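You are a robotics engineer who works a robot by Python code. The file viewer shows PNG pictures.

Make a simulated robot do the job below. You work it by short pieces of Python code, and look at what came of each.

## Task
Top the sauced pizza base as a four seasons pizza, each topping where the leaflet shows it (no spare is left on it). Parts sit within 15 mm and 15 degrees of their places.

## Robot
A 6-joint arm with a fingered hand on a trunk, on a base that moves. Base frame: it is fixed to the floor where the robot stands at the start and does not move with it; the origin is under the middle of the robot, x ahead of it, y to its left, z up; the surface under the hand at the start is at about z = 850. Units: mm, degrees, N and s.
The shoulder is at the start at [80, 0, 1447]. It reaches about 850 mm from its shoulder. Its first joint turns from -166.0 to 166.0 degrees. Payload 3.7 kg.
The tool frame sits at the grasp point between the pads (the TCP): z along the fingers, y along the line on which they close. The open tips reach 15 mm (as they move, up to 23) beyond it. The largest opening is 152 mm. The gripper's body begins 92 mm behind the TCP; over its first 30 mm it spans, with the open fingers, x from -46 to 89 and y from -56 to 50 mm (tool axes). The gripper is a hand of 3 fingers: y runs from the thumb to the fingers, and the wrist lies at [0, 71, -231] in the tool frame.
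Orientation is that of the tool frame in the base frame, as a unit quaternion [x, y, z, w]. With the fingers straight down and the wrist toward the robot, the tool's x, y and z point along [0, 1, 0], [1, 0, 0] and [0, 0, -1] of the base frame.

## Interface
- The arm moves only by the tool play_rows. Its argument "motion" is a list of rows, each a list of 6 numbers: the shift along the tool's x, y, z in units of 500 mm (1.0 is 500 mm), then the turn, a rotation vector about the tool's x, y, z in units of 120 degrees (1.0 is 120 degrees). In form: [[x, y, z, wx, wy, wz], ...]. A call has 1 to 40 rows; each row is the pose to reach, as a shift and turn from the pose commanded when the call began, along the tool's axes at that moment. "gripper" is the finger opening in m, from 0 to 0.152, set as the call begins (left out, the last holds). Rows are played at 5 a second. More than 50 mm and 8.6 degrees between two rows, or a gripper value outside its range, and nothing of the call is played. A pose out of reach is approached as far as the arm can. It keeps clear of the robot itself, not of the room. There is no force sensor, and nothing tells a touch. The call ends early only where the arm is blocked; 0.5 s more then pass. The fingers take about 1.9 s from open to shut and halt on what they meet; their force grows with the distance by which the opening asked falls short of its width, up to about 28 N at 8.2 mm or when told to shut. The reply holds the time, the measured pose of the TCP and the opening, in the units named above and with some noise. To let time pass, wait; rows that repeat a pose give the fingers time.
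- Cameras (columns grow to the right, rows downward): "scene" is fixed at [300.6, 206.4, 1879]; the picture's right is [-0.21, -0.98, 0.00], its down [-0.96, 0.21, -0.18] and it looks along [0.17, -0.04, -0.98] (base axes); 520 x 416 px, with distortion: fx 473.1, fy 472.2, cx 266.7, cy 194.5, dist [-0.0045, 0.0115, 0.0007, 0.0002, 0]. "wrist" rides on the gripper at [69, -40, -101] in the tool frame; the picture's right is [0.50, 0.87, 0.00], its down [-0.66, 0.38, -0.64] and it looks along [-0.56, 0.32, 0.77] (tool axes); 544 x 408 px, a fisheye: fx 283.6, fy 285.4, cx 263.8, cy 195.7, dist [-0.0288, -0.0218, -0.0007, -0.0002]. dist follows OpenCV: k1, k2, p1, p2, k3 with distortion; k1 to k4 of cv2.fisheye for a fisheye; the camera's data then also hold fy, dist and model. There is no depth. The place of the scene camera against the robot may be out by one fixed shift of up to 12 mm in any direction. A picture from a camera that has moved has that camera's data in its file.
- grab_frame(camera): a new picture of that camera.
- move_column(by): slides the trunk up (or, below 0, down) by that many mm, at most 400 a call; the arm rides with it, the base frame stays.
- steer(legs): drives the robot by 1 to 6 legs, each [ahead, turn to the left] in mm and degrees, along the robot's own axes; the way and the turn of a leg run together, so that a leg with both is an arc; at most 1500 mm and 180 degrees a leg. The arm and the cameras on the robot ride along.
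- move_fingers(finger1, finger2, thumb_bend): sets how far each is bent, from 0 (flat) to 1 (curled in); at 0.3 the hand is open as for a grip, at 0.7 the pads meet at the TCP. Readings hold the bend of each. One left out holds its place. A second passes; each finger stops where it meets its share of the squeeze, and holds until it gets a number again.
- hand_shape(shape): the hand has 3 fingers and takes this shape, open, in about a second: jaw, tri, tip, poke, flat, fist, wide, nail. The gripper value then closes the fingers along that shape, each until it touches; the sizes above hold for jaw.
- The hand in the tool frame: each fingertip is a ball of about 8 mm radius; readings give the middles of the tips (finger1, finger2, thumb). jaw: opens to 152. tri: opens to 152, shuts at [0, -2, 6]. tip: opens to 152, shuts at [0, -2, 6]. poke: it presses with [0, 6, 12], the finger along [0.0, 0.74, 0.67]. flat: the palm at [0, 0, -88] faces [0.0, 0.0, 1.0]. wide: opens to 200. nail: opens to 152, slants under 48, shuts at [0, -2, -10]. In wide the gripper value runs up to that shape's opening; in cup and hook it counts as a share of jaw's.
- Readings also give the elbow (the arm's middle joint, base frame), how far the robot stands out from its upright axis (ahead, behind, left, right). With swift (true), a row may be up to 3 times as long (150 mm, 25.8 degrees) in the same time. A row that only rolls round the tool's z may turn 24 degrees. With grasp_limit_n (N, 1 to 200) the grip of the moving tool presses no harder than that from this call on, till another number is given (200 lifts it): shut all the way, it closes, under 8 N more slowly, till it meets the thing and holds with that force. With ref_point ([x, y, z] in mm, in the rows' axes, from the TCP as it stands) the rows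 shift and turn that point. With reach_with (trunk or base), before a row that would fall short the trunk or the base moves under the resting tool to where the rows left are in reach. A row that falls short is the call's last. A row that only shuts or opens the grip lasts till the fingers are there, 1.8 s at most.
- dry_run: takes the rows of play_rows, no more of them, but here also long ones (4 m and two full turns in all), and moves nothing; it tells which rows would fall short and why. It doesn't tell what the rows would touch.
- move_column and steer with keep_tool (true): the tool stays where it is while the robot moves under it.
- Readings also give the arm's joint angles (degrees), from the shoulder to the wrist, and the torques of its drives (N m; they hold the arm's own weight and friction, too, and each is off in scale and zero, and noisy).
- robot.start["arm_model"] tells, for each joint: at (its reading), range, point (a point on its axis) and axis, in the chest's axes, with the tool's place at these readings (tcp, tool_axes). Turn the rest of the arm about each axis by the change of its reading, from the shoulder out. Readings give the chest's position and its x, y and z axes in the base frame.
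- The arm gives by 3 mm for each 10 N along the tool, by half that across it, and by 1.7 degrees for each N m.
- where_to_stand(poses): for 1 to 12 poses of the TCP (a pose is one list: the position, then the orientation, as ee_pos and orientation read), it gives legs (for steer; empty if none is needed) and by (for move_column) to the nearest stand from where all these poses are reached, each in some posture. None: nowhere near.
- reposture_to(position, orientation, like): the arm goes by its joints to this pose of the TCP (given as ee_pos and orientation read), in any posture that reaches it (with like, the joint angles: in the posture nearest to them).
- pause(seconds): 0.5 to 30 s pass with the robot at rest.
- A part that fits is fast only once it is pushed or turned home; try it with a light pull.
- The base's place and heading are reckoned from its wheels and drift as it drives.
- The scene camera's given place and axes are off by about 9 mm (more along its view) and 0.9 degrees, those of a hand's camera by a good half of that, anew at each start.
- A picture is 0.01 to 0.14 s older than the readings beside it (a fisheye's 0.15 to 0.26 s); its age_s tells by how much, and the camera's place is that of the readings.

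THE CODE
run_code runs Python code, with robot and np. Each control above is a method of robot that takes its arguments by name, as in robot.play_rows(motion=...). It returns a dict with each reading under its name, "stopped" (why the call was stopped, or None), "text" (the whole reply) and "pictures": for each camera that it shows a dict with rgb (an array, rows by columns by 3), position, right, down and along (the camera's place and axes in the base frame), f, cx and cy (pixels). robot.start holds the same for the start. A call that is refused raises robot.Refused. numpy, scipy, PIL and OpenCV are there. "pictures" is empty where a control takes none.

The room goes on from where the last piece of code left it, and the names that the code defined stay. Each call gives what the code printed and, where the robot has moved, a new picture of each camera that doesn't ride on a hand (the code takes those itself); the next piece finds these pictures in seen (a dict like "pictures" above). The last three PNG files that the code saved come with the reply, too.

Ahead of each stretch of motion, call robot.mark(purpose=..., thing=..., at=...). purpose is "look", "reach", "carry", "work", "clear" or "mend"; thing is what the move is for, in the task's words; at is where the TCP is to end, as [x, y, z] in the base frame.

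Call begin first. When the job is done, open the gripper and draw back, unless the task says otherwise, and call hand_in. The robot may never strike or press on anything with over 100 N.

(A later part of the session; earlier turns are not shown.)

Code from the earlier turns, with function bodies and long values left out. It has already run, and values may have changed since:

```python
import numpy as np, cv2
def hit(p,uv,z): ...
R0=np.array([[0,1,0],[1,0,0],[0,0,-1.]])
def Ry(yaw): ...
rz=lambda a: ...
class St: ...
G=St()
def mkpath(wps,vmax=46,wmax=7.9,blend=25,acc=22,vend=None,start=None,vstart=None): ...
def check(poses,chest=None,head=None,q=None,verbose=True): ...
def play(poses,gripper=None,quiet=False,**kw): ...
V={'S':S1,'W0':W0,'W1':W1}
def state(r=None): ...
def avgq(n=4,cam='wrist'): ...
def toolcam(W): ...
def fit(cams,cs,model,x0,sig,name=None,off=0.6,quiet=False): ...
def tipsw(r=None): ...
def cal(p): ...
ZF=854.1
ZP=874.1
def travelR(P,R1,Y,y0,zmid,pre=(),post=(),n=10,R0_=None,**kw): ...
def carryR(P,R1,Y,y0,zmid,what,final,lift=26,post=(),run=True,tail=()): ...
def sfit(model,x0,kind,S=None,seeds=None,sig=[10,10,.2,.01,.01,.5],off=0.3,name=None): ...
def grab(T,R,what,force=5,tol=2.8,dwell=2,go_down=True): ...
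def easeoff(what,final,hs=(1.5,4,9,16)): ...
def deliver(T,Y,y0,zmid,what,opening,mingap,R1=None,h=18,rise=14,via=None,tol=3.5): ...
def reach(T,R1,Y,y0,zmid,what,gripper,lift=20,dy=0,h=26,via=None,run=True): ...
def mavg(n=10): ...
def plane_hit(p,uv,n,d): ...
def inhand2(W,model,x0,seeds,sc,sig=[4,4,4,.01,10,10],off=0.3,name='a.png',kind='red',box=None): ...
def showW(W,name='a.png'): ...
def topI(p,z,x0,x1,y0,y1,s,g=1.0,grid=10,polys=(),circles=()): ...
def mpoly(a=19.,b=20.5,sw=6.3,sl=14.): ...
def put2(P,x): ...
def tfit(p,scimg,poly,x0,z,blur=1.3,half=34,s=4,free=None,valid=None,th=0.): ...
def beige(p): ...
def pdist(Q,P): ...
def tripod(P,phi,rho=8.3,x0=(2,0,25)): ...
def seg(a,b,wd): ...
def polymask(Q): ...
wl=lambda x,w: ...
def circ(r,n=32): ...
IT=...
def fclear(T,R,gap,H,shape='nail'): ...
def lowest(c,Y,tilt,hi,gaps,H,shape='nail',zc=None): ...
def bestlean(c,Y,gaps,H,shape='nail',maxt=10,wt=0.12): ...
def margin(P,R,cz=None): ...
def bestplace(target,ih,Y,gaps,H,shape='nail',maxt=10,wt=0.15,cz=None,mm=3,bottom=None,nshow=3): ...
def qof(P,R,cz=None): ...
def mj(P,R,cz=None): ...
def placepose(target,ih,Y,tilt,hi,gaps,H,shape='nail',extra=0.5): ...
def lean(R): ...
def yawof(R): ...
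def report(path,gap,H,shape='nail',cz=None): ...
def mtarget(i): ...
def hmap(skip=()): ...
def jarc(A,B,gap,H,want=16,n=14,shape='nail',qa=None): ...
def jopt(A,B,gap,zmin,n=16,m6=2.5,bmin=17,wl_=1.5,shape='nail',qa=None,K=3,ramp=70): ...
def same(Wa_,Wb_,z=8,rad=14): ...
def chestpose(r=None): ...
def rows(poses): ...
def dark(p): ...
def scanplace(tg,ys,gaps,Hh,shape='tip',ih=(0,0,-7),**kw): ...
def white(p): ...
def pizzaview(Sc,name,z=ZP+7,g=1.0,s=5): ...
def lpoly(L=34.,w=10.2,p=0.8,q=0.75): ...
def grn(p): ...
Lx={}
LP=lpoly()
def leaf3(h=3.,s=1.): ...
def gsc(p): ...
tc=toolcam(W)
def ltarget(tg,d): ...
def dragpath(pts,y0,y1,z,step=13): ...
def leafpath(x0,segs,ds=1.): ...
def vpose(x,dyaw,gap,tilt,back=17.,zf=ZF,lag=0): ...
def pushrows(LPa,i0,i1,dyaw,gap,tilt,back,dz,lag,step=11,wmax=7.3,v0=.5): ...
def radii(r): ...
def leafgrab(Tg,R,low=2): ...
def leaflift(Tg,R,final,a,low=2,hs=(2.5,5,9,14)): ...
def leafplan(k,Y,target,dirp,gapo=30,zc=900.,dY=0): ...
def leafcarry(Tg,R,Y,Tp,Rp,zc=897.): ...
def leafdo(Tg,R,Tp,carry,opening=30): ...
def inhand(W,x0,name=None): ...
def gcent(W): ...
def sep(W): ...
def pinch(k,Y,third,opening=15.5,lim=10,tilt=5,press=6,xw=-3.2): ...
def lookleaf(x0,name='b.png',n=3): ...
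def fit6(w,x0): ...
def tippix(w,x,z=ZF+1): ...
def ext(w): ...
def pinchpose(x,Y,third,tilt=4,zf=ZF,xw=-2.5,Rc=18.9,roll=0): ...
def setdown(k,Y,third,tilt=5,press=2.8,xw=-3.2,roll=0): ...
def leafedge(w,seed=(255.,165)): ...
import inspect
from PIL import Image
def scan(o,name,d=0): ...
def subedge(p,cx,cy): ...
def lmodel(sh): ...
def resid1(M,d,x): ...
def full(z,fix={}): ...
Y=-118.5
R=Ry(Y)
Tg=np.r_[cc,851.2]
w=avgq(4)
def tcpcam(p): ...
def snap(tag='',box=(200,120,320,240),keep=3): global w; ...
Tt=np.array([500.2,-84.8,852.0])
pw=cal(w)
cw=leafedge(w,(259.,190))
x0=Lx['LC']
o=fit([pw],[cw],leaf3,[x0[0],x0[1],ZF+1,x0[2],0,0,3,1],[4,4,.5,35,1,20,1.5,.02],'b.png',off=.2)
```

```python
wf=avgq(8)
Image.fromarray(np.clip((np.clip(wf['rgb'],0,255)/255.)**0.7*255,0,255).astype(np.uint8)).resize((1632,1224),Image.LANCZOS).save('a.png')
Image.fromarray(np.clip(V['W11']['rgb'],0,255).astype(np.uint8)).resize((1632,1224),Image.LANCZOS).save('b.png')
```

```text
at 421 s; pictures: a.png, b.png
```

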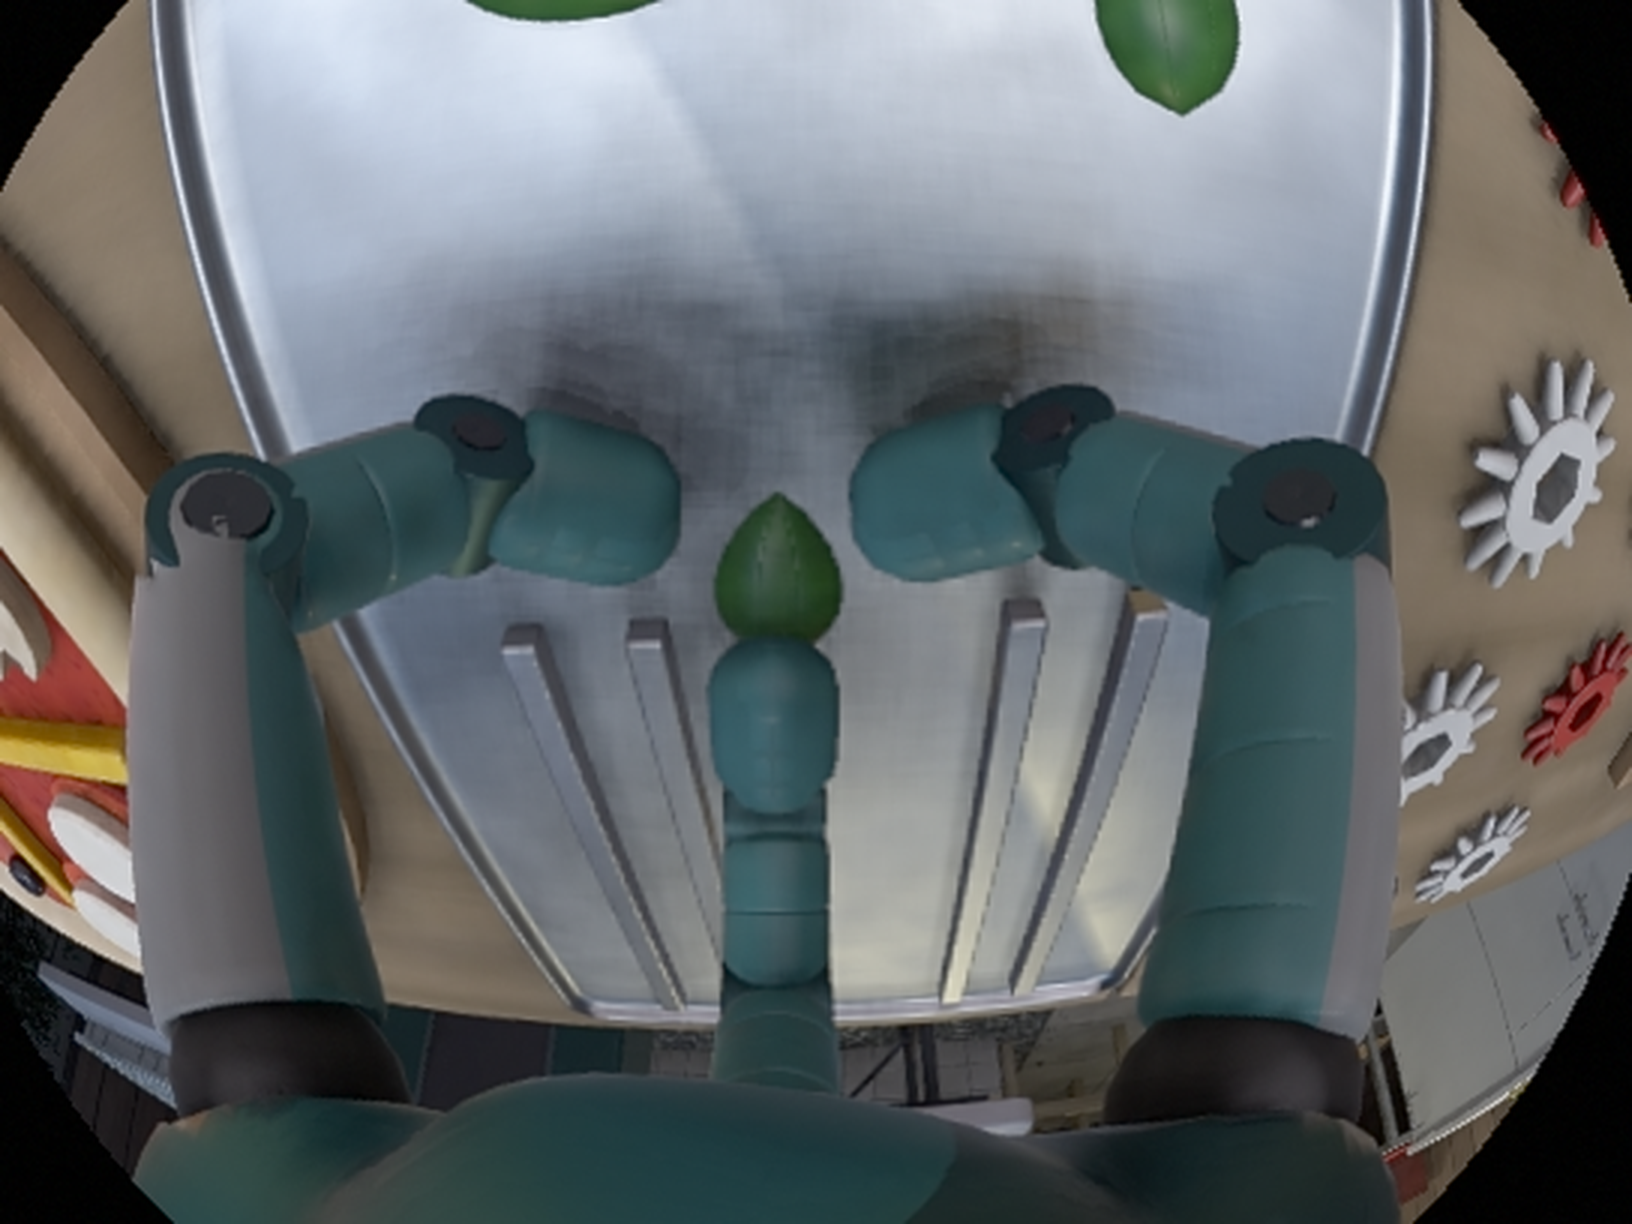

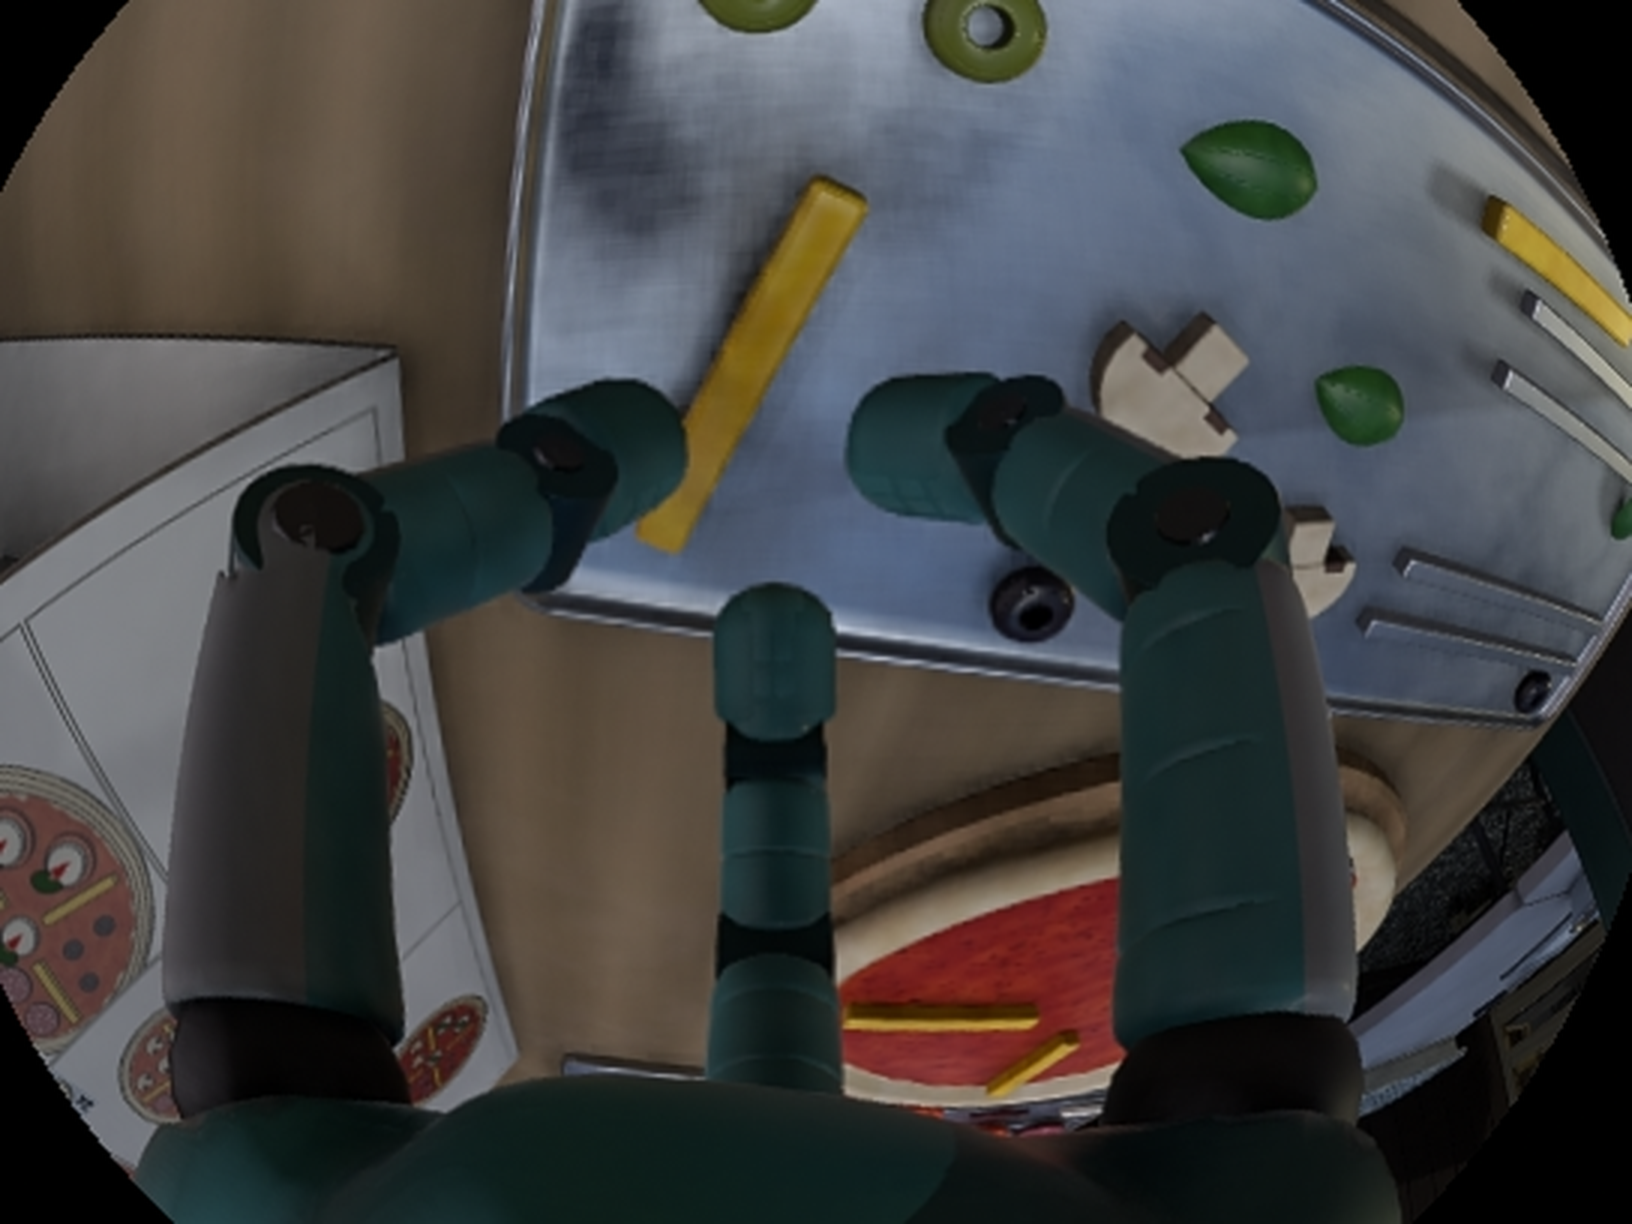

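```python
Lx['LC']=np.array([492.8,-84.2,0.9])
T,R=pinchpose(Lx['LC'],Y,-60,tilt=4,xw=-3.0); print(T.round(1))
robot.mark(purpose='reach',thing='basil leaf',at=[float(v) for v in np.round(T)])
Ta=T+[-0.8,-0.6,8]
path=mkpath([(G.P+[0,0,7],G.R),(Ta,R)],blend=5,vstart=8,acc=8,vend=6); assert check(path)
r=play(path,quiet=True); state(); print(r['bend'])
r=robot.move_fingers(thumb_bend=0.56); G.last=r; state(); print(radii(r).round(1)); snap('thumb')
```

```text
[479.7 -84.5 852.5]
n 4 q end [  43.   41.    0.   60.   39. -107.   92.] min [  43.   41.    0.   58.   39. -107.   89.] max [  43.   41.    0.   60.   41. -103.   92.]
tips [[19.2, 11.1, -9.9], [-19.4, 10.8, -10.6], [0.1, -23.0, -10.0]] bend [0.68, 0.68, 0.54] tq [-0.48, 16.73, 3.25, 5.73, 0.61, -0.48, 0.02] gap 28.3
[0.68, 0.68, 0.54]
tips [[19.2, 11.1, -9.9], [-19.4, 10.8, -10.6], [-0.3, -24.4, -8.4]] bend [0.68, 0.68, 0.54] tq [-0.42, 16.14, 3.35, 4.92, 0.49, -0.31, -0.01] gap 25.8
[22.2 22.2 24.4]
thumb t 423.4 tcp [479.3 -84.8 862.9] cmdz 860.5 rad [22.2 22.2 24.4] tz [ -9.9 -10.6  -8.4] J2 16.14
at 423 s; pictures: scene, a.png
```

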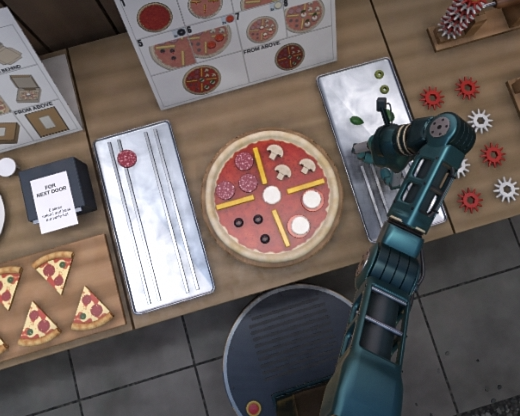

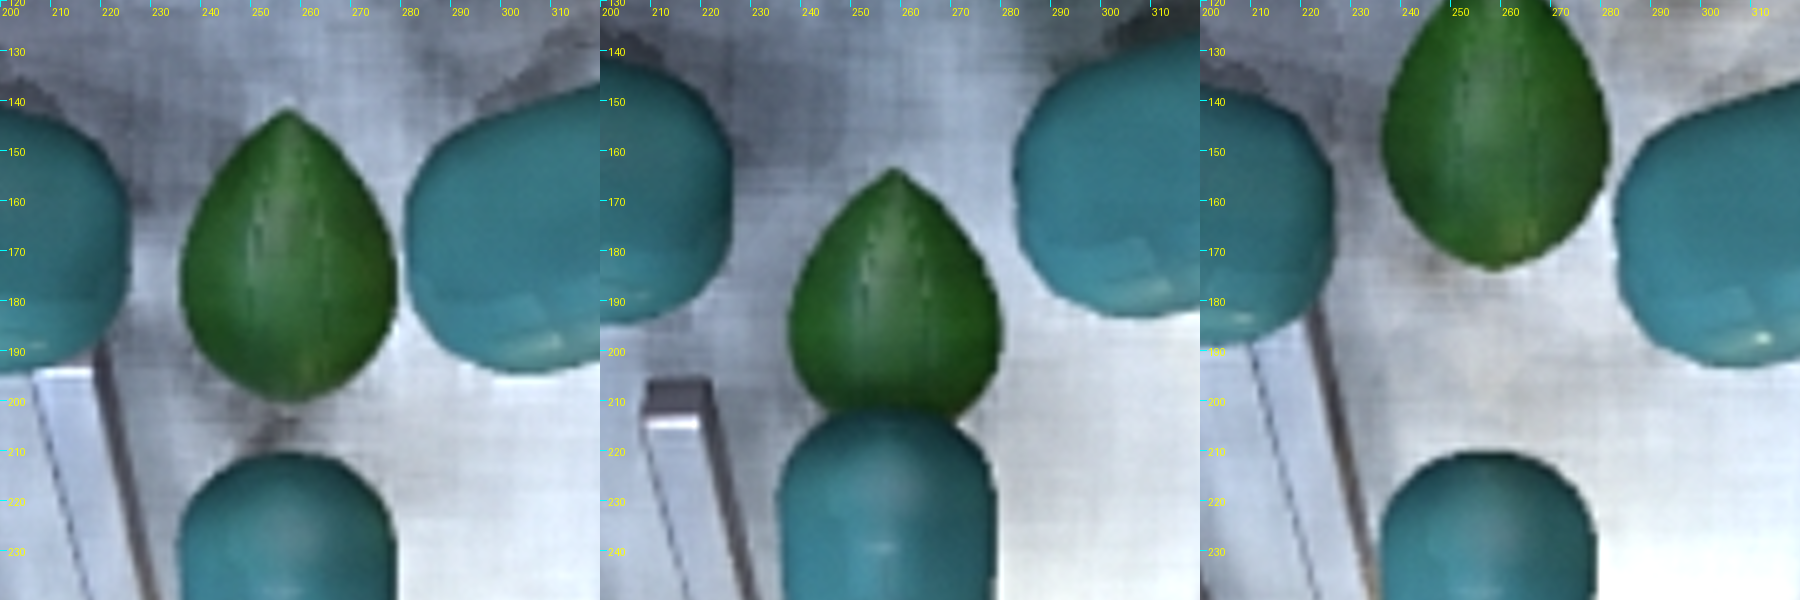

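```python
T,R=pinchpose(Lx['LC'],Y,-60,tilt=5,xw=1.0); T=T+[-0.3,-0.9,0]; print(T.round(1))
robot.mark(purpose='reach',thing='basil leaf',at=[float(v) for v in np.round(T)])
path=[(T+[0,0,8],R),(T+[0,0,7],R),(T+[0,0,6],R)]; assert check(path)
r=play(path,gripper=26,grasp_limit_n=200,quiet=True); snap('pre',box=(200,110,320,230))
pw=cal(w); cw=leafedge(w,(256.,160)); x0=Lx['LC']
o=fit([pw],[cw],leaf3,[x0[0],x0[1],ZF+1,x0[2],0,0,3,1],[4,4,.5,35,1,1,1.5,.02],None,off=.2); print(o.round(2)[[0,1,3]]); print(tipsw().round(1))
```

```text
[483.2 -85.4 852.7]
n 3 q end [  42.   42.    0.   57.   38. -106.   92.] min [  42.   42.    0.   57.   38. -106.   92.] max [  42.   42.    0.   57.   38. -106.   92.]
pre t 424.2 tcp [483.2 -84.9 859. ] cmdz 858.7 rad [20.8 20.4 20.6] tz [ -9.7  -9.4 -10. ] J2 16.84
fit [ 4.928e+02 -8.500e+01  8.550e+02  1.200e+00 -6.000e-01 -1.000e-01
  3.000e+00  1.000e+00] med res 0.18 n 158
[492.82 -84.97   1.25]
[[ 495.1 -102.9  869.1]
 [ 464.3  -85.6  871.4]
 [ 495.2  -67.2  869.1]]
at 424 s; pictures: scene, a.png
```

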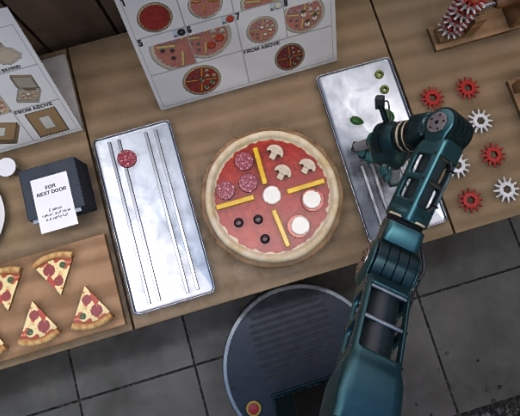

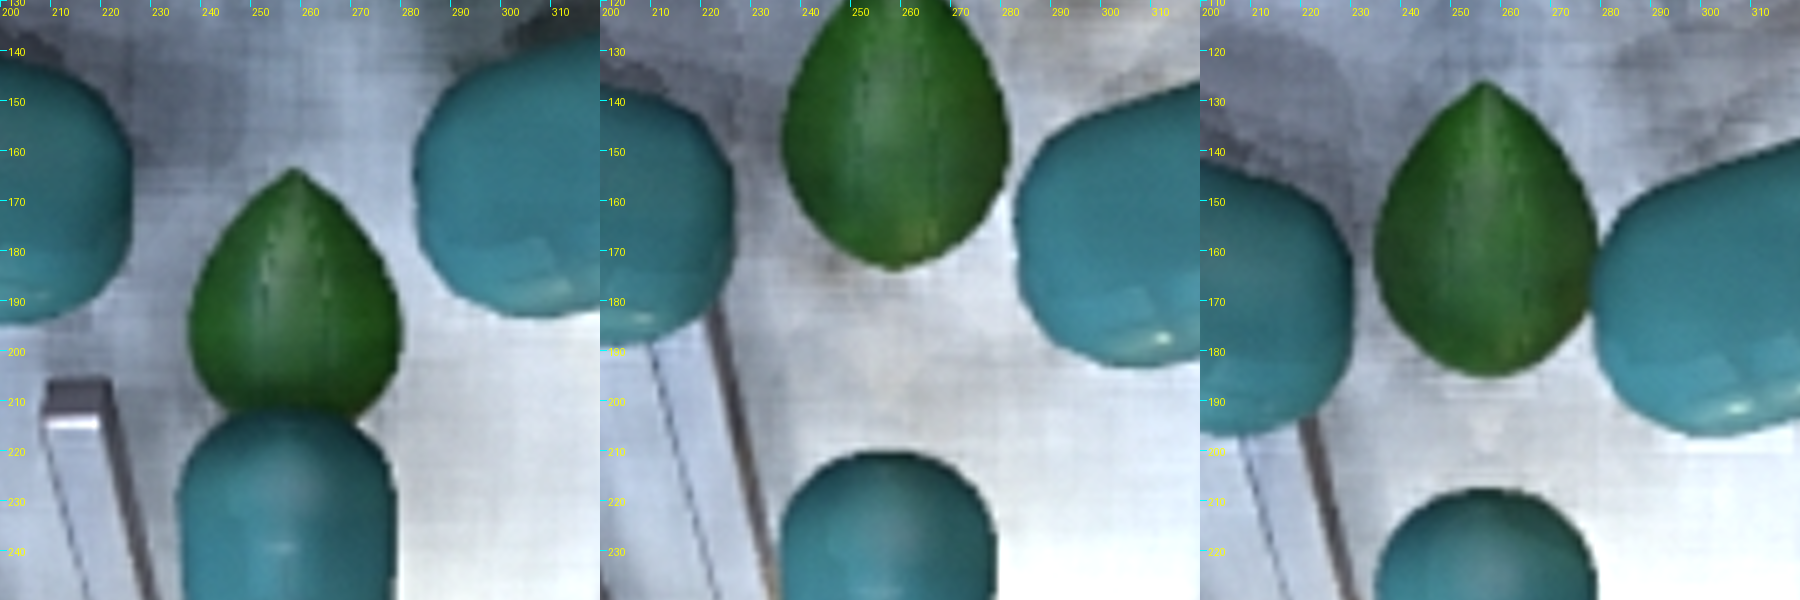

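```python
T=T+[0,-0.7,0]; Tg=T-[0,0,3.2]
r=play([(T+[0,0,2],R),(T-[0,0,1],R),(Tg,R)],quiet=True); snap('down',box=(200,110,320,230))
robot.mark(purpose='carry',thing='basil leaf',at=[457,168,884])
r=play([(Tg+[0,0,0.3],R),(Tg+[0,0,2],R),(Tg+[0,0,6],R),(Tg+[0,0,12],R)],gripper=17,grasp_limit_n=5,quiet=True); snap('lift',box=(200,110,320,230))
```

```text
down t 425.1 tcp [483.1 -85.3 852.9] cmdz 849.5 rad [20.8 21.3 20.6] tz [ -9.7  -9.9 -10. ] J2 15.08
lift t 426.6 tcp [483.6 -85.5 862.2] cmdz 861.5 rad [16.2 15.7 16.2] tz [-10.3  -9.8  -9.8] J2 17.85
at 427 s; pictures: scene, a.png
```

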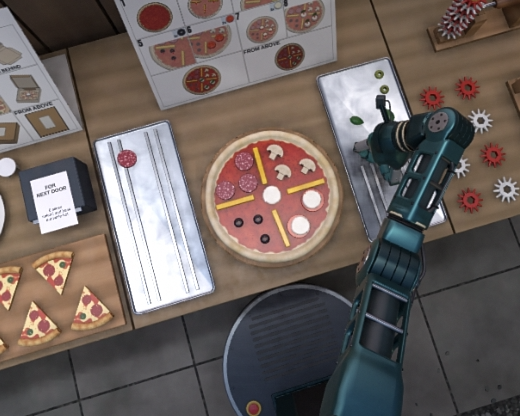

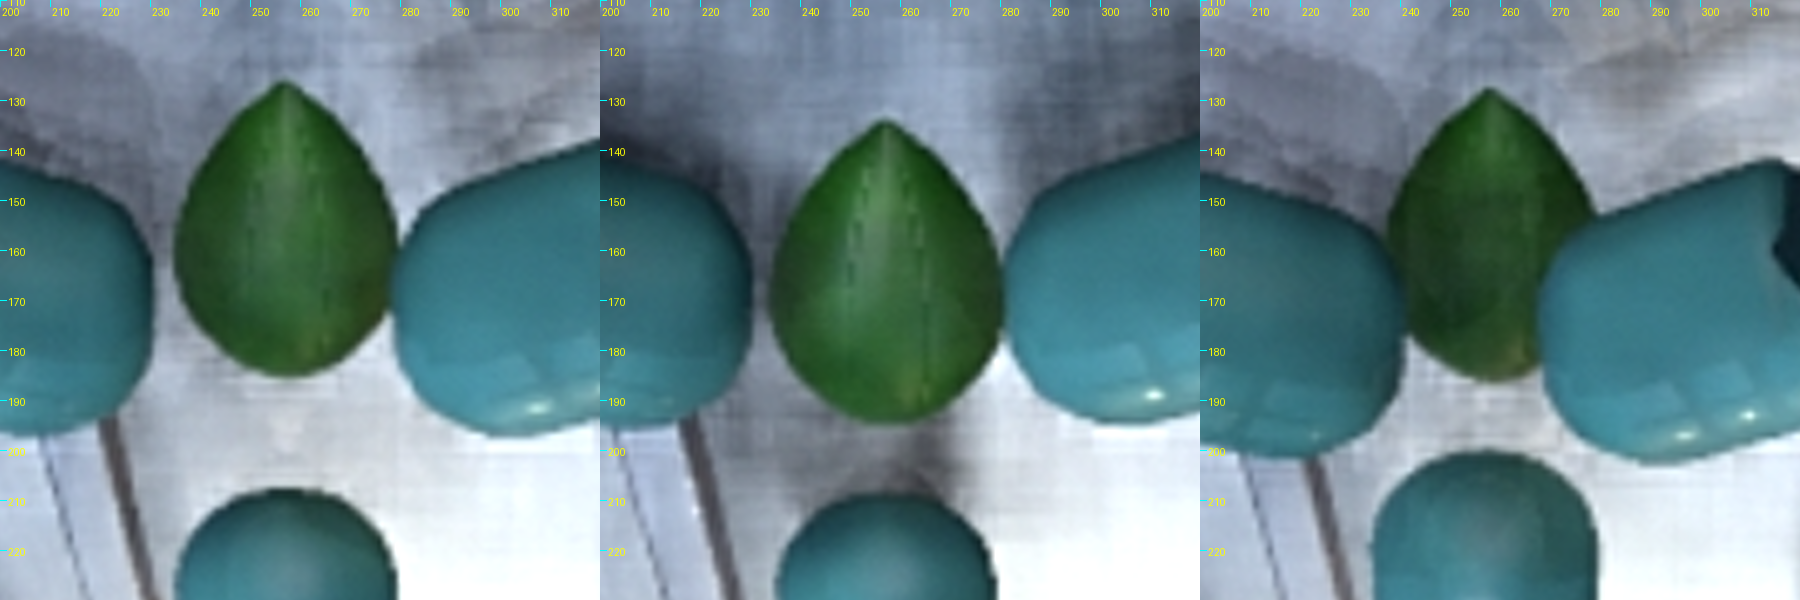

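```python
for e in G.log:
    t,Pc,Rc_,P,Rm,ft=e; ft=np.array(ft); tw=P+ft@Rm.T
    if t<160:
        tl=np.degrees(np.arccos(-Rm[2,2]))
        if tw[:,2].min()<ZF+60: print('%.1f'%t,Pc.round(0),'y%.0f t%.0f'%(yawof(Rm),tl),ft[:,2],np.linalg.norm(ft[:,:2],axis=1).round(1),(tw[:,2]-ZF).round(1))
print({k:(np.round(np.abs(v[0]).max(0),1).tolist(),np.round(v[1],0).tolist(),round(v[2]-ZP,1)) for k,v in IT.items()})
```

```text
7.9 [472. -89. 850.] y71 t0 [-13.3  -9.9 -10.4] [20.3 20.5 21.6] [14.3 10.9 11.4]
8.8 [478. -91. 850.] y72 t0 [-11.4  -9.9 -10.4] [20.5 20.5 21.6] [13.9 12.3 12.7]
10.0 [478. -89. 851.] y72 t0 [-12.1  -8.9 -10.4] [13.8 11.4 19.1] [12.3  9.1 10.6]
11.5 [478. -89. 891.] y71 t0 [-11.7  -9.3 -10.4] [12.3  8.4 19.1] [48.6 46.2 47.3]
15.4 [443. 259. 900.] y-175 t0 [-11.7  -9.3 -10.4] [12.3  8.4 19.1] [55.8 53.3 54.3]
16.5 [440. 260. 874.] y-174 t0 [-11.7  -9.3 -10.4] [12.3  8.4 19.1] [32.5 30.2 31.3]
17.8 [440. 260. 874.] y-174 t0 [-10.5  -9.6 -10.2] [20.2 22.1 21. ] [31.1 30.4 30.9]
23.7 [ 527. -127.  905.] y96 t0 [5.9 6.4 6.1] [20.7 20.8 20.7] [44.2 43.7 44. ]
24.8 [ 527. -127.  868.] y96 t0 [5.9 6.4 6.1] [20.7 20.8 20.7] [9.4 9.  9.3]
25.6 [ 527. -127.  868.] y96 t0 [5.3 6.5 5.6] [15.9 15.8 16.8] [10.4  9.3 10.2]
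31.2 [554. 183. 890.] y95 t0 [4.2 4.5 5.6] [10.7 10.3 16.8] [31.8 31.5 30.4]
32.7 [554. 183. 890.] y95 t0 [3.9 4.  5.6] [15.8 14.9 24.2] [31.8 31.7 30.2]
35.7 [664. -55. 900.] y167 t0 [5.9 6.3 5.9] [22.8 23.4 23.2] [40.2 39.9 40.1]
37.1 [664. -55. 868.] y167 t0 [6.1 6.3 5.9] [21.6 23.4 23.2] [9.  8.9 9.2]
37.8 [664. -55. 868.] y167 t0 [5.5 6.5 6.4] [17.3 17.4 17.3] [11.1 10.1 10.2]
40.9 [458.  94. 890.] y-176 t1 [4.2 3.5 5.6] [11.9  8.3 14.9] [33.7 34.3 32.4]
42.0 [458.  94. 890.] y-176 t0 [6.4 6.5 6.2] [20.6 22.3 21.3] [28.6 28.4 28.9]
43.2 [462.  94. 891.] y-176 t0 [6.3 7.3 6.4] [23.1 21.9 22.8] [30.  29.  29.9]
44.6 [467.  94. 895.] y-176 t0 [6.  5.9 7. ] [21.8 20.5 20.9] [33.3 33.3 32.2]
46.5 [455.  94. 890.] y-176 t0 [5.1 4.6 6. ] [19.7 19.5 21.5] [30.1 30.5 29.3]
76.8 [ 512. -140.  901.] y95 t8 [5.2 6.  6.6] [22.5 22.1 20.9] [43.4 42.6 37.4]
78.6 [ 512. -138.  878.] y95 t8 [5.2 6.  5.2] [22.5 22.1 19.4] [22.4 21.8 18.4]
80.6 [ 549. -119.  878.] y95 t8 [5.2 6.  5.6] [22.5 22.1 20.3] [21.1 20.4 16.3]
82.1 [ 518. -134.  884.] y100 t0 [5.2 6.  5.6] [22.5 22.1 20.3] [24.  23.4 23.7]
83.0 [ 519. -133.  876.] y100 t0 [5.2 6.  5.6] [22.5 22.1 20.3] [19.2 18.6 19. ]
84.4 [ 544. -129.  876.] y100 t0 [5.2 6.  6. ] [22.5 22.1 21.5] [18.6 18.  17.9]
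85.7 [ 521. -142.  890.] y100 t0 [5.2 6.  7.3] [22.5 22.1 21.1] [32.7 32.2 30.8]
87.3 [ 521. -147.  869.] y96 t0 [5.2 6.  7.3] [22.5 22.1 21.1] [11.7 11.   9.8]
88.3 [ 521. -147.  869.] y96 t0 [6.3 6.9 7.2] [12.5 13.6 19.5] [10.2  9.7  9.5]
91.7 [403. 170. 902.] y95 t0 [5.7 5.5 5.5] [ 7.1  7.6 17.1] [41.  41.2 41.2]
92.4 [404. 173. 891.] y94 t0 [5.7 5.5 5.1] [ 7.1  7.6 15.8] [32.7 32.9 33.3]
93.6 [404. 173. 891.] y94 t0 [6.4 6.5 6.1] [23.2 23.6 22.7] [28.4 28.3 28.7]
96.8 [475. 451. 902.] y147 t9 [6.6 6.  6. ] [35.2 34.5 34.7] [38.3 45.8 37.5]
98.2 [475. 451. 871.] y147 t8 [6.6 6.  6.6] [35.2 34.5 34.1] [ 9.3 17.1  8.8]
99.3 [475. 451. 871.] y147 t8 [5.9 5.7 6.4] [30.3 25.9 26.4] [ 9.  14.9  8.3]
102.0 [493. 211. 906.] y170 t0 [7.2 8.3 6.9] [9.2 7.8 7.2] [44.5 43.4 44.8]
104.5 [315. 461. 895.] y136 t0 [6.1 6.9 6.7] [34.9 34.5 33.6] [33.5 32.7 33.2]
106.2 [315. 460. 870.] y127 t0 [6.  6.9 6.7] [34.  34.5 33.6] [10.7  9.7 10.1]
107.6 [315. 460. 870.] y127 t0 [5.5 5.7 6. ] [29.7 25.7 26. ] [10.8 10.5 10.3]
108.7 [315. 460. 886.] y127 t0 [6.3 5.7 6. ] [28.1 25.7 26. ] [22.7 23.3 23. ]
111.5 [494. 212. 900.] y170 t0 [6.3 5.6 6.7] [28.1 26.4 27.5] [41.9 42.8 41.8]
112.6 [494. 212. 890.] y170 t0 [6.3 6.4 6.7] [28.1 24.9 27.5] [29.7 29.6 29.6]
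113.7 [494. 212. 890.] y170 t0 [5.9 5.8 5.8] [34.3 30.6 31.2] [29.8 29.8 29.7]
116.4 [477. 451. 872.] y147 t8 [5.9 6.2 6.8] [34.3 34.  33.7] [10.3 16.5  8.4]
117.7 [477. 451. 871.] y147 t8 [6.8 5.9 6.6] [31.1 26.6 27.4] [10.5 17.1 10.3]
119.0 [477. 451. 885.] y147 t8 [4.8 4.6 5. ] [25.5 17.  22.6] [22.6 26.4 21.8]
120.9 [465. 475. 883.] y147 t8 [6.  6.7 5.8] [17.7  9.  14.4] [21.7 23.2 21.7]
123.0 [465. 475. 883.] y147 t8 [6.1 6.6 6. ] [34.8 35.6 37.7] [20.2 26.2 18.9]
124.9 [477. 445. 899.] y151 t7 [6.1 6.6 5.2] [34.8 35.6 35.4] [34.7 40.5 34.9]
128.1 [477. 445. 869.] y151 t7 [-10.7 -10.6  -4.2] [30.5 29.  34.1] [20.7 25.8 13.5]
129.6 [477. 447. 854.] y151 t7 [ -9.9  -9.6 -10.2] [32.5 31.7 30.3] [11.  16.4 11.6]
130.9 [477. 447. 854.] y151 t7 [-10.7  -9.3 -10.4] [28.6 23.3 27. ] [11.5 14.6 11.3]
132.3 [477. 447. 873.] y151 t7 [ -8.4  -9.9 -10.4] [28.2 22.2 27. ] [27.7 33.3 29.5]
135.0 [544. 213. 878.] y148 t0 [ -9.4 -10.4 -10.4] [28.8 23.2 27. ] [33.6 34.8 34.6]
136.0 [544. 213. 878.] y148 t0 [ -9.  -10.5 -10.6] [33.1 31.2 32.7] [33.4 35.1 35. ]
138.8 [381. 403. 856.] y-157 t8 [ -9.9  -9.7 -10.6] [32.4 30.9 32.7] [15.1  7.8  8.9]
140.0 [381. 403. 856.] y-157 t8 [-9.2 -9.7 -9.7] [26.2 27.4 26.6] [13.3  8.   8.1]
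141.2 [381. 403. 878.] y-157 t8 [ -9.2 -10.1  -9.7] [26.2 26.8 26.6] [36.1 31.2 31. ]
143.4 [486. 261. 878.] y-179 t5 [ -9.2 -10.1  -9.7] [26.2 26.8 26.6] [29.9 34.9 33.2]
144.5 [486. 261. 878.] y-179 t5 [ -9.3 -10.1 -10.6] [31.7 31.6 31.5] [30.1 35.5 34.5]
145.7 [498. 310. 905.] y-178 t5 [ -9.3 -10.1  -9.6] [31.7 31.6 31.6] [54.4 60.  57.3]
147.4 [531. 451. 873.] y-177 t7 [-10.   -9.4  -9.9] [29.9 29.6 31.2] [25.2 30.8 26.3]
148.8 [531. 450. 856.] y-177 t7 [-10.   -9.4  -9.9] [29.9 29.6 31.2] [11.2 16.8 12.3]
150.1 [531. 450. 856.] y-177 t7 [-11.2 -11.  -11.5] [22.3 19.1 24.5] [13.3 17.3 14.6]
151.4 [531. 450. 878.] y-177 t7 [-10.6 -11.   -9.9] [22.3 19.1 22.9] [33.5 38.  33.8]
158.1 [502.  75. 879.] y30 t9 [-10.4 -10.2  -9.9] [22.4 20.4 22.9] [31.3 37.2 34. ]
159.3 [502.  75. 879.] y30 t9 [-10.6 -10.   -9.2] [30.1 31.3 29.1] [29.9 37.8 32.8]
{'sl': ([41.5, 5.0], [458.0, 248.0, 94.0], 7.0), 'sf': ([41.5, 5.0], [526.0, 180.0, 4.0], 7.0), 'sr': ([41.5, 5.0], [460.0, 93.0, 95.0], 7.0), 'sn': ([41.5, 5.0], [384.0, 164.0, 9.0], 7.0), 'Sa': ([20.3, 20.3], [606, 466, 0], -8.0), 'G1': ([10.5, 10.5], [647.0, -134.0, 0.0], -11.5), 'G2': ([10.5, 10.5], [685, -130, 0], -11.5), 'LB': ([17.0, 10.2], [585.0, -132.0, 13.0], -15.0), 'LC': ([17.0, 10.2], [495.0, -94.0, 6.0], -15.0), 's0': ([20.3, 20.3], [493.0, 211.0, 0.0], 4.2), 's1': ([20.3, 20.3], [543.0, 211.0, 0.0], 4.2), 's2': ([20.3, 20.3], [485.0, 262.0, 0.0], 4.2), 'm3': ([19.6, 18.8], [500.0, 82.0, -41.0], 7.0), 'm1': ([19.6, 18.8], [498.0, 135.0, -39.0], 7.0), 'm2': ([19.6, 18.8], [546.0, 144.0, -39.0], 7.0), 'o0': ([10.5, 10.5], [410.0, 207.0, 0.0], 10.0), 'o1': ([10.5, 10.5], [411.0, 249.0, 0.0], 10.0), 'o2': ([10.5, 10.5], [368.0, 200.0, 0.0], 10.0), 't1': ([24.3, 24.3], [379.0, 125.0, 0.0], 6.0), 't0': ([24.3, 24.3], [428.0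, 85.0, 0.0], 6.0), 'z0': ([19.5, 19.5], [457, 168, 0], 8.0), 'z1': ([19.5, 19.5], [430.0, 87.0, 0.0], 14.0), 'z2': ([19.5, 19.5], [380.0, 124.0, 0.0], 14.0), 'LA': ([17.0, 10.2], [588.0, -57.0, -119.0], -15.0)}
at 427 s; pictures: none, as the robot has not moved
```

```python
pf=cal(wf); print(hit(pf,np.array([[209,205.5],[222,205.5],[167.7,208.3],[180,208.3],[335,200],[347,200]]),ZF).round(1)); print(hit(pf,np.array([[208,214.5],[219.5,214.5]]),ZF+6).round(1))
pw=cal(w); cw=leafedge(w,(256.,150)); x0=Lx['LC']
o=fit([pw],[cw],leaf3,[x0[0]-3,x0[1],ZF+1,x0[2],0,0,3,1],[4,4,.5,35,1,1,1.5,.02],'b.png',off=.2); print(o.round(2)[[0,1,3]])
```

```text
[[ 484.6  -59.6  854.1]
 [ 484.8  -66.2  854.1]
 [ 482.2  -37.3  854.1]
 [ 482.4  -44.1  854.1]
 [ 489.1 -121.8  854.1]
 [ 489.2 -128.1  854.1]]
[[484.2 -59.9 860.1]
 [484.3 -65.6 860.1]]
fit [ 4.903e+02 -8.620e+01  8.550e+02  1.800e+00 -5.000e-01 -1.000e-01
  3.000e+00  1.000e+00] med res 0.17 n 101
[490.26 -86.17   1.84]
at 427 s; pictures: b.png
```

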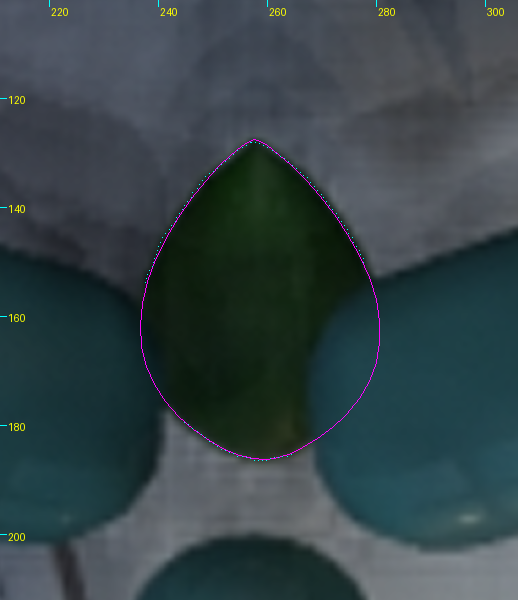

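```python
Lx['LC']=o[[0,1,3]]; Y=-118.3; R=Ry(Y); cc=np.array([485.2,-87.0]); Tg=np.r_[cc,852.0]
robot.mark(purpose='reach',thing='basil leaf',at=[485,-86,854])
path=[(np.r_[cc,861],R),(np.r_[cc,860],R),(np.r_[cc,857],R),(np.r_[cc,854],R),(Tg,R)]; assert check(path)
r=play(path,gripper=26,grasp_limit_n=200,quiet=True); snap('down')
r=play([(Tg,R)],gripper=12,grasp_limit_n=1,quiet=True); snap('close')
G.last=robot.pause(seconds=0.5); snap('wait')
```

```text
n 5 q end [  44.   39.    0.   61.   41. -104.   89.] min [  44.   39.    0.   61.   41. -106.   89.] max [  44.   39.    0.   63.   41. -104.   90.]
down t 427.9 tcp [486.4 -87.2 854.2] cmdz 852.0 rad [21.  20.  21.5] tz [-10.4 -10.3  -9.8] J2 16.16
close t 429.0 tcp [486.6 -87.4 854.1] cmdz 852.0 rad [16.2 15.1 14.7] tz [ -9.5  -9.8 -10.2] J2 16.67
wait t 429.5 tcp [486.5 -87.4 854.3] cmdz 852.0 rad [15.2 13.9 14.7] tz [ -9.1 -10.8 -10.2] J2 15.97
at 430 s; pictures: scene, a.png
```

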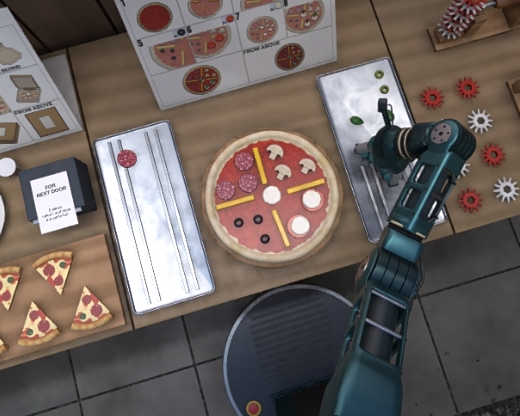

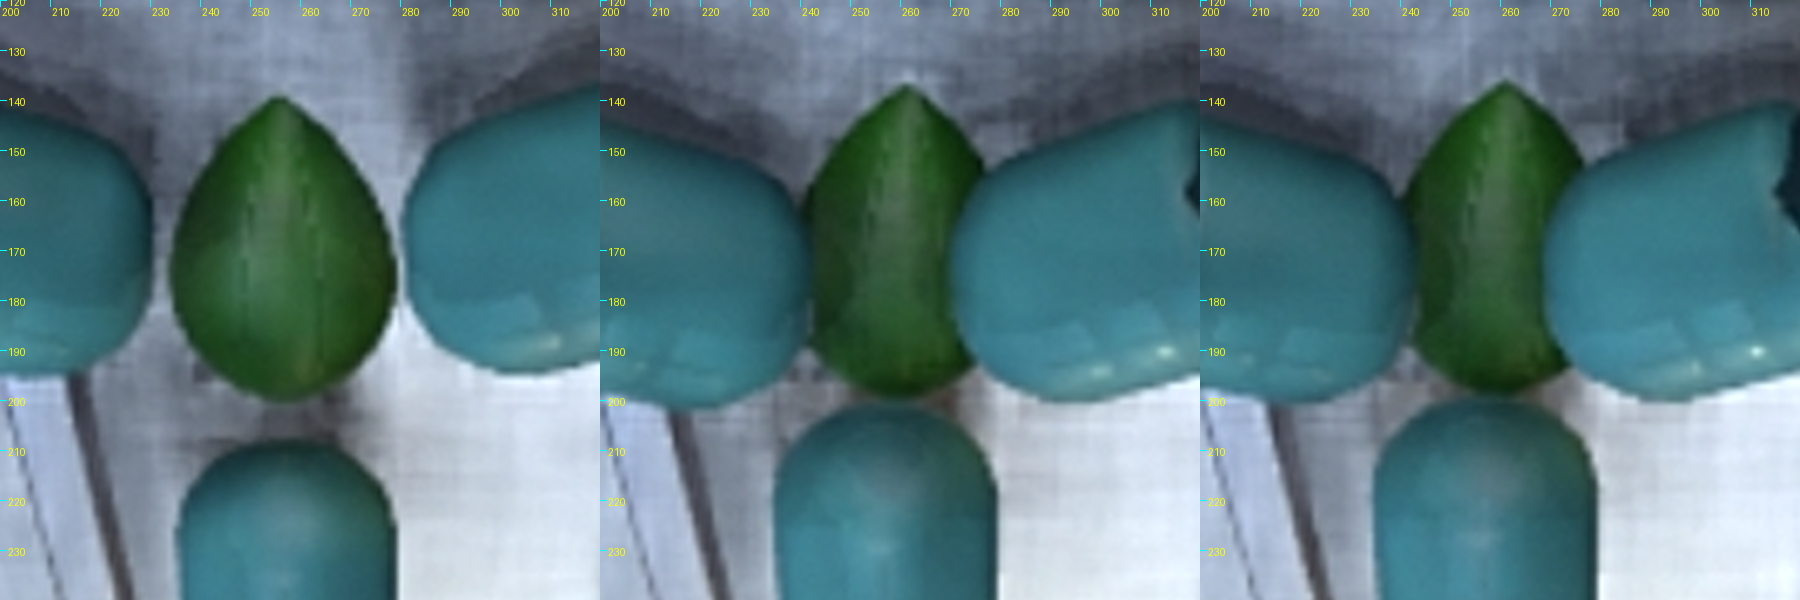

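```python
wnow=w
def tfitleaf(p,tips,x0,seed,name,zrel=-6.5):
    q=p if abs(p['position'][2])<200 else toolcam(p)
    cw=leafedge(p,seed)
    o=fit([q],[cw],leaf3,[x0[0],x0[1],10+zrel,x0[2],0,0,2,1],[6,6,.3,35,1,1,.5,.005],name,off=.2,quiet=True)
    tp=(np.array(tips)@R0.T)[:,:2]
    print(name,o[[0,1,2,3]].round(1),'rho f1,f2,th',pdist(tp,put2(LP,o[[0,1,3]]))[0].round(1),'in leaf frame',((np.c_[tp-o[:2],np.zeros(3)])@rz(o[3]))[:,:2].round(1).tolist())
def tp3(r): return [[r[0]*.866,r[0]*.5,-10],[-r[1]*.866,r[1]*.5,-10],[0,-r[2],-10]]
print(tc['position'],R0)
tfitleaf(tc,tp3([17.5,13.5,17]),[0,0,-90],(255.,175),'a.png')
```

```text
[-35.09058559  68.29340559 103.50551219] [[ 0.  1.  0.]
 [ 1.  0.  0.]
 [ 0.  0. -1.]]
a.png [  -5.    -1.8    3.5 -103. ] rho f1,f2,th [6.9 5.4 2.3] in leaf frame [[-19.6, 9.6], [7.0, 13.6], [0.9, -12.1]]
at 430 s; pictures: a.png
```

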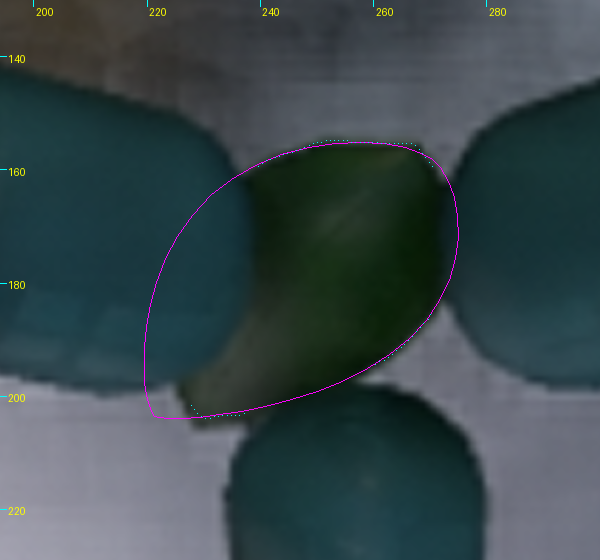

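```python
robot.mark(purpose='work',thing='basil leaf',at=[486,-83,854])
r=play([(Tg+[0,2,0],R),(Tg+[0,4,0],R),(Tg+[0,4,0],R)],quiet=True); snap('side')
```

```text
side t 430.4 tcp [486.1 -82.2 854.9] cmdz 852.0 rad [12.9 13.9 13.7] tz [-10.4 -10.8 -10.3] J2 14.94
at 430 s; pictures: scene, a.png
```

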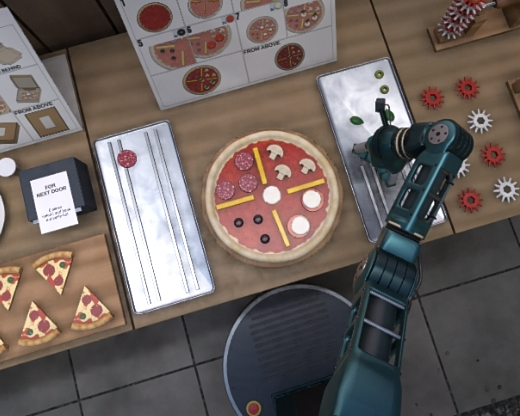

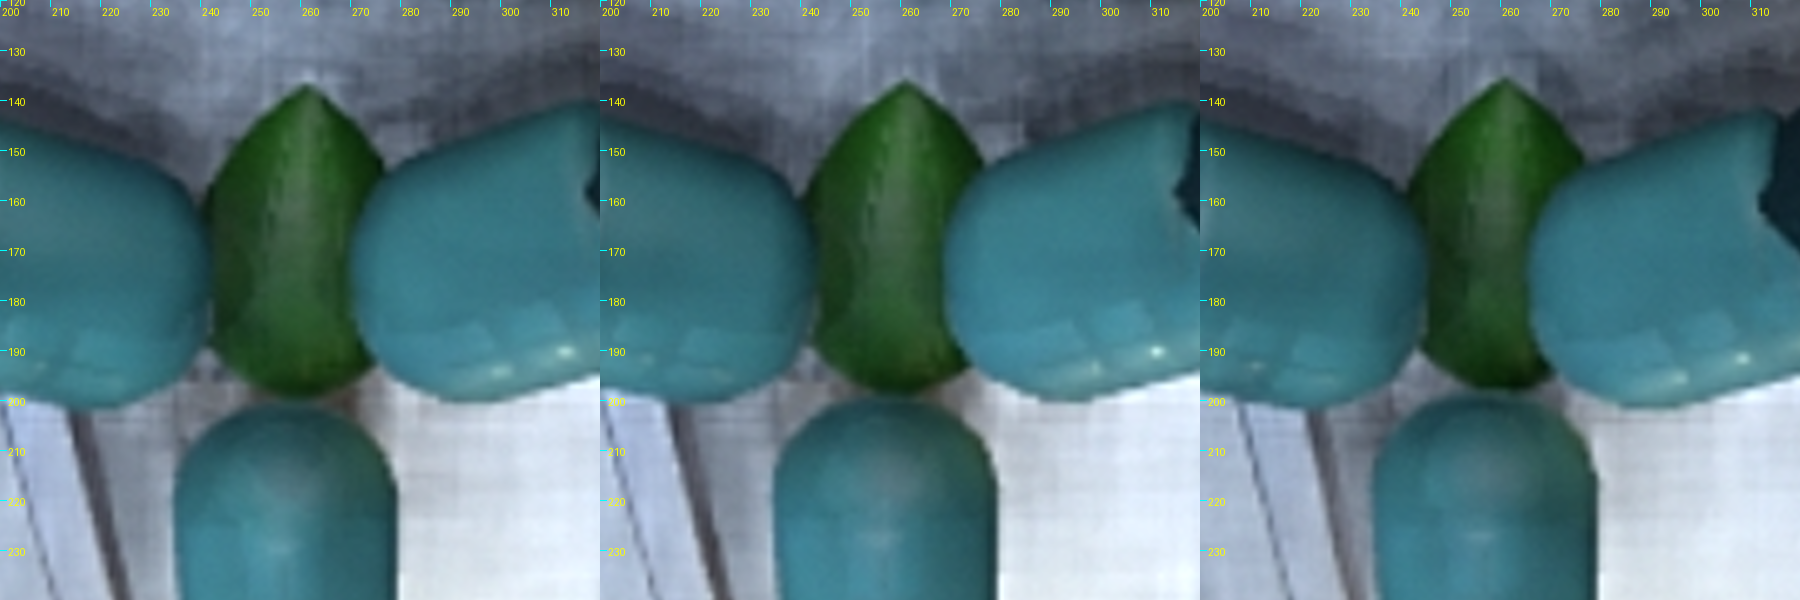

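```python
robot.mark(purpose='work',thing='basil leaf',at=[512,-89,854])
P1=G.P+[26,-6,0]
path=mkpath([(P1,R)],vmax=12,vstart=5,acc=5,vend=4); assert check(path)
r=play(path,quiet=True); snap('drag')
```

```text
n 5 q end [ 42.  44.   0.  51.  40. -99.  87.] min [  42.   39.    0.   51.   40. -104.   87.] max [ 43.  44.   0.  61.  41. -99.  89.]
drag t 431.9 tcp [511.8 -87.5 856.1] cmdz 852.0 rad [15.  14.3 13.7] tz [ -9.5 -10.1 -10.3] J2 16.18
at 432 s; pictures: scene, a.png
```

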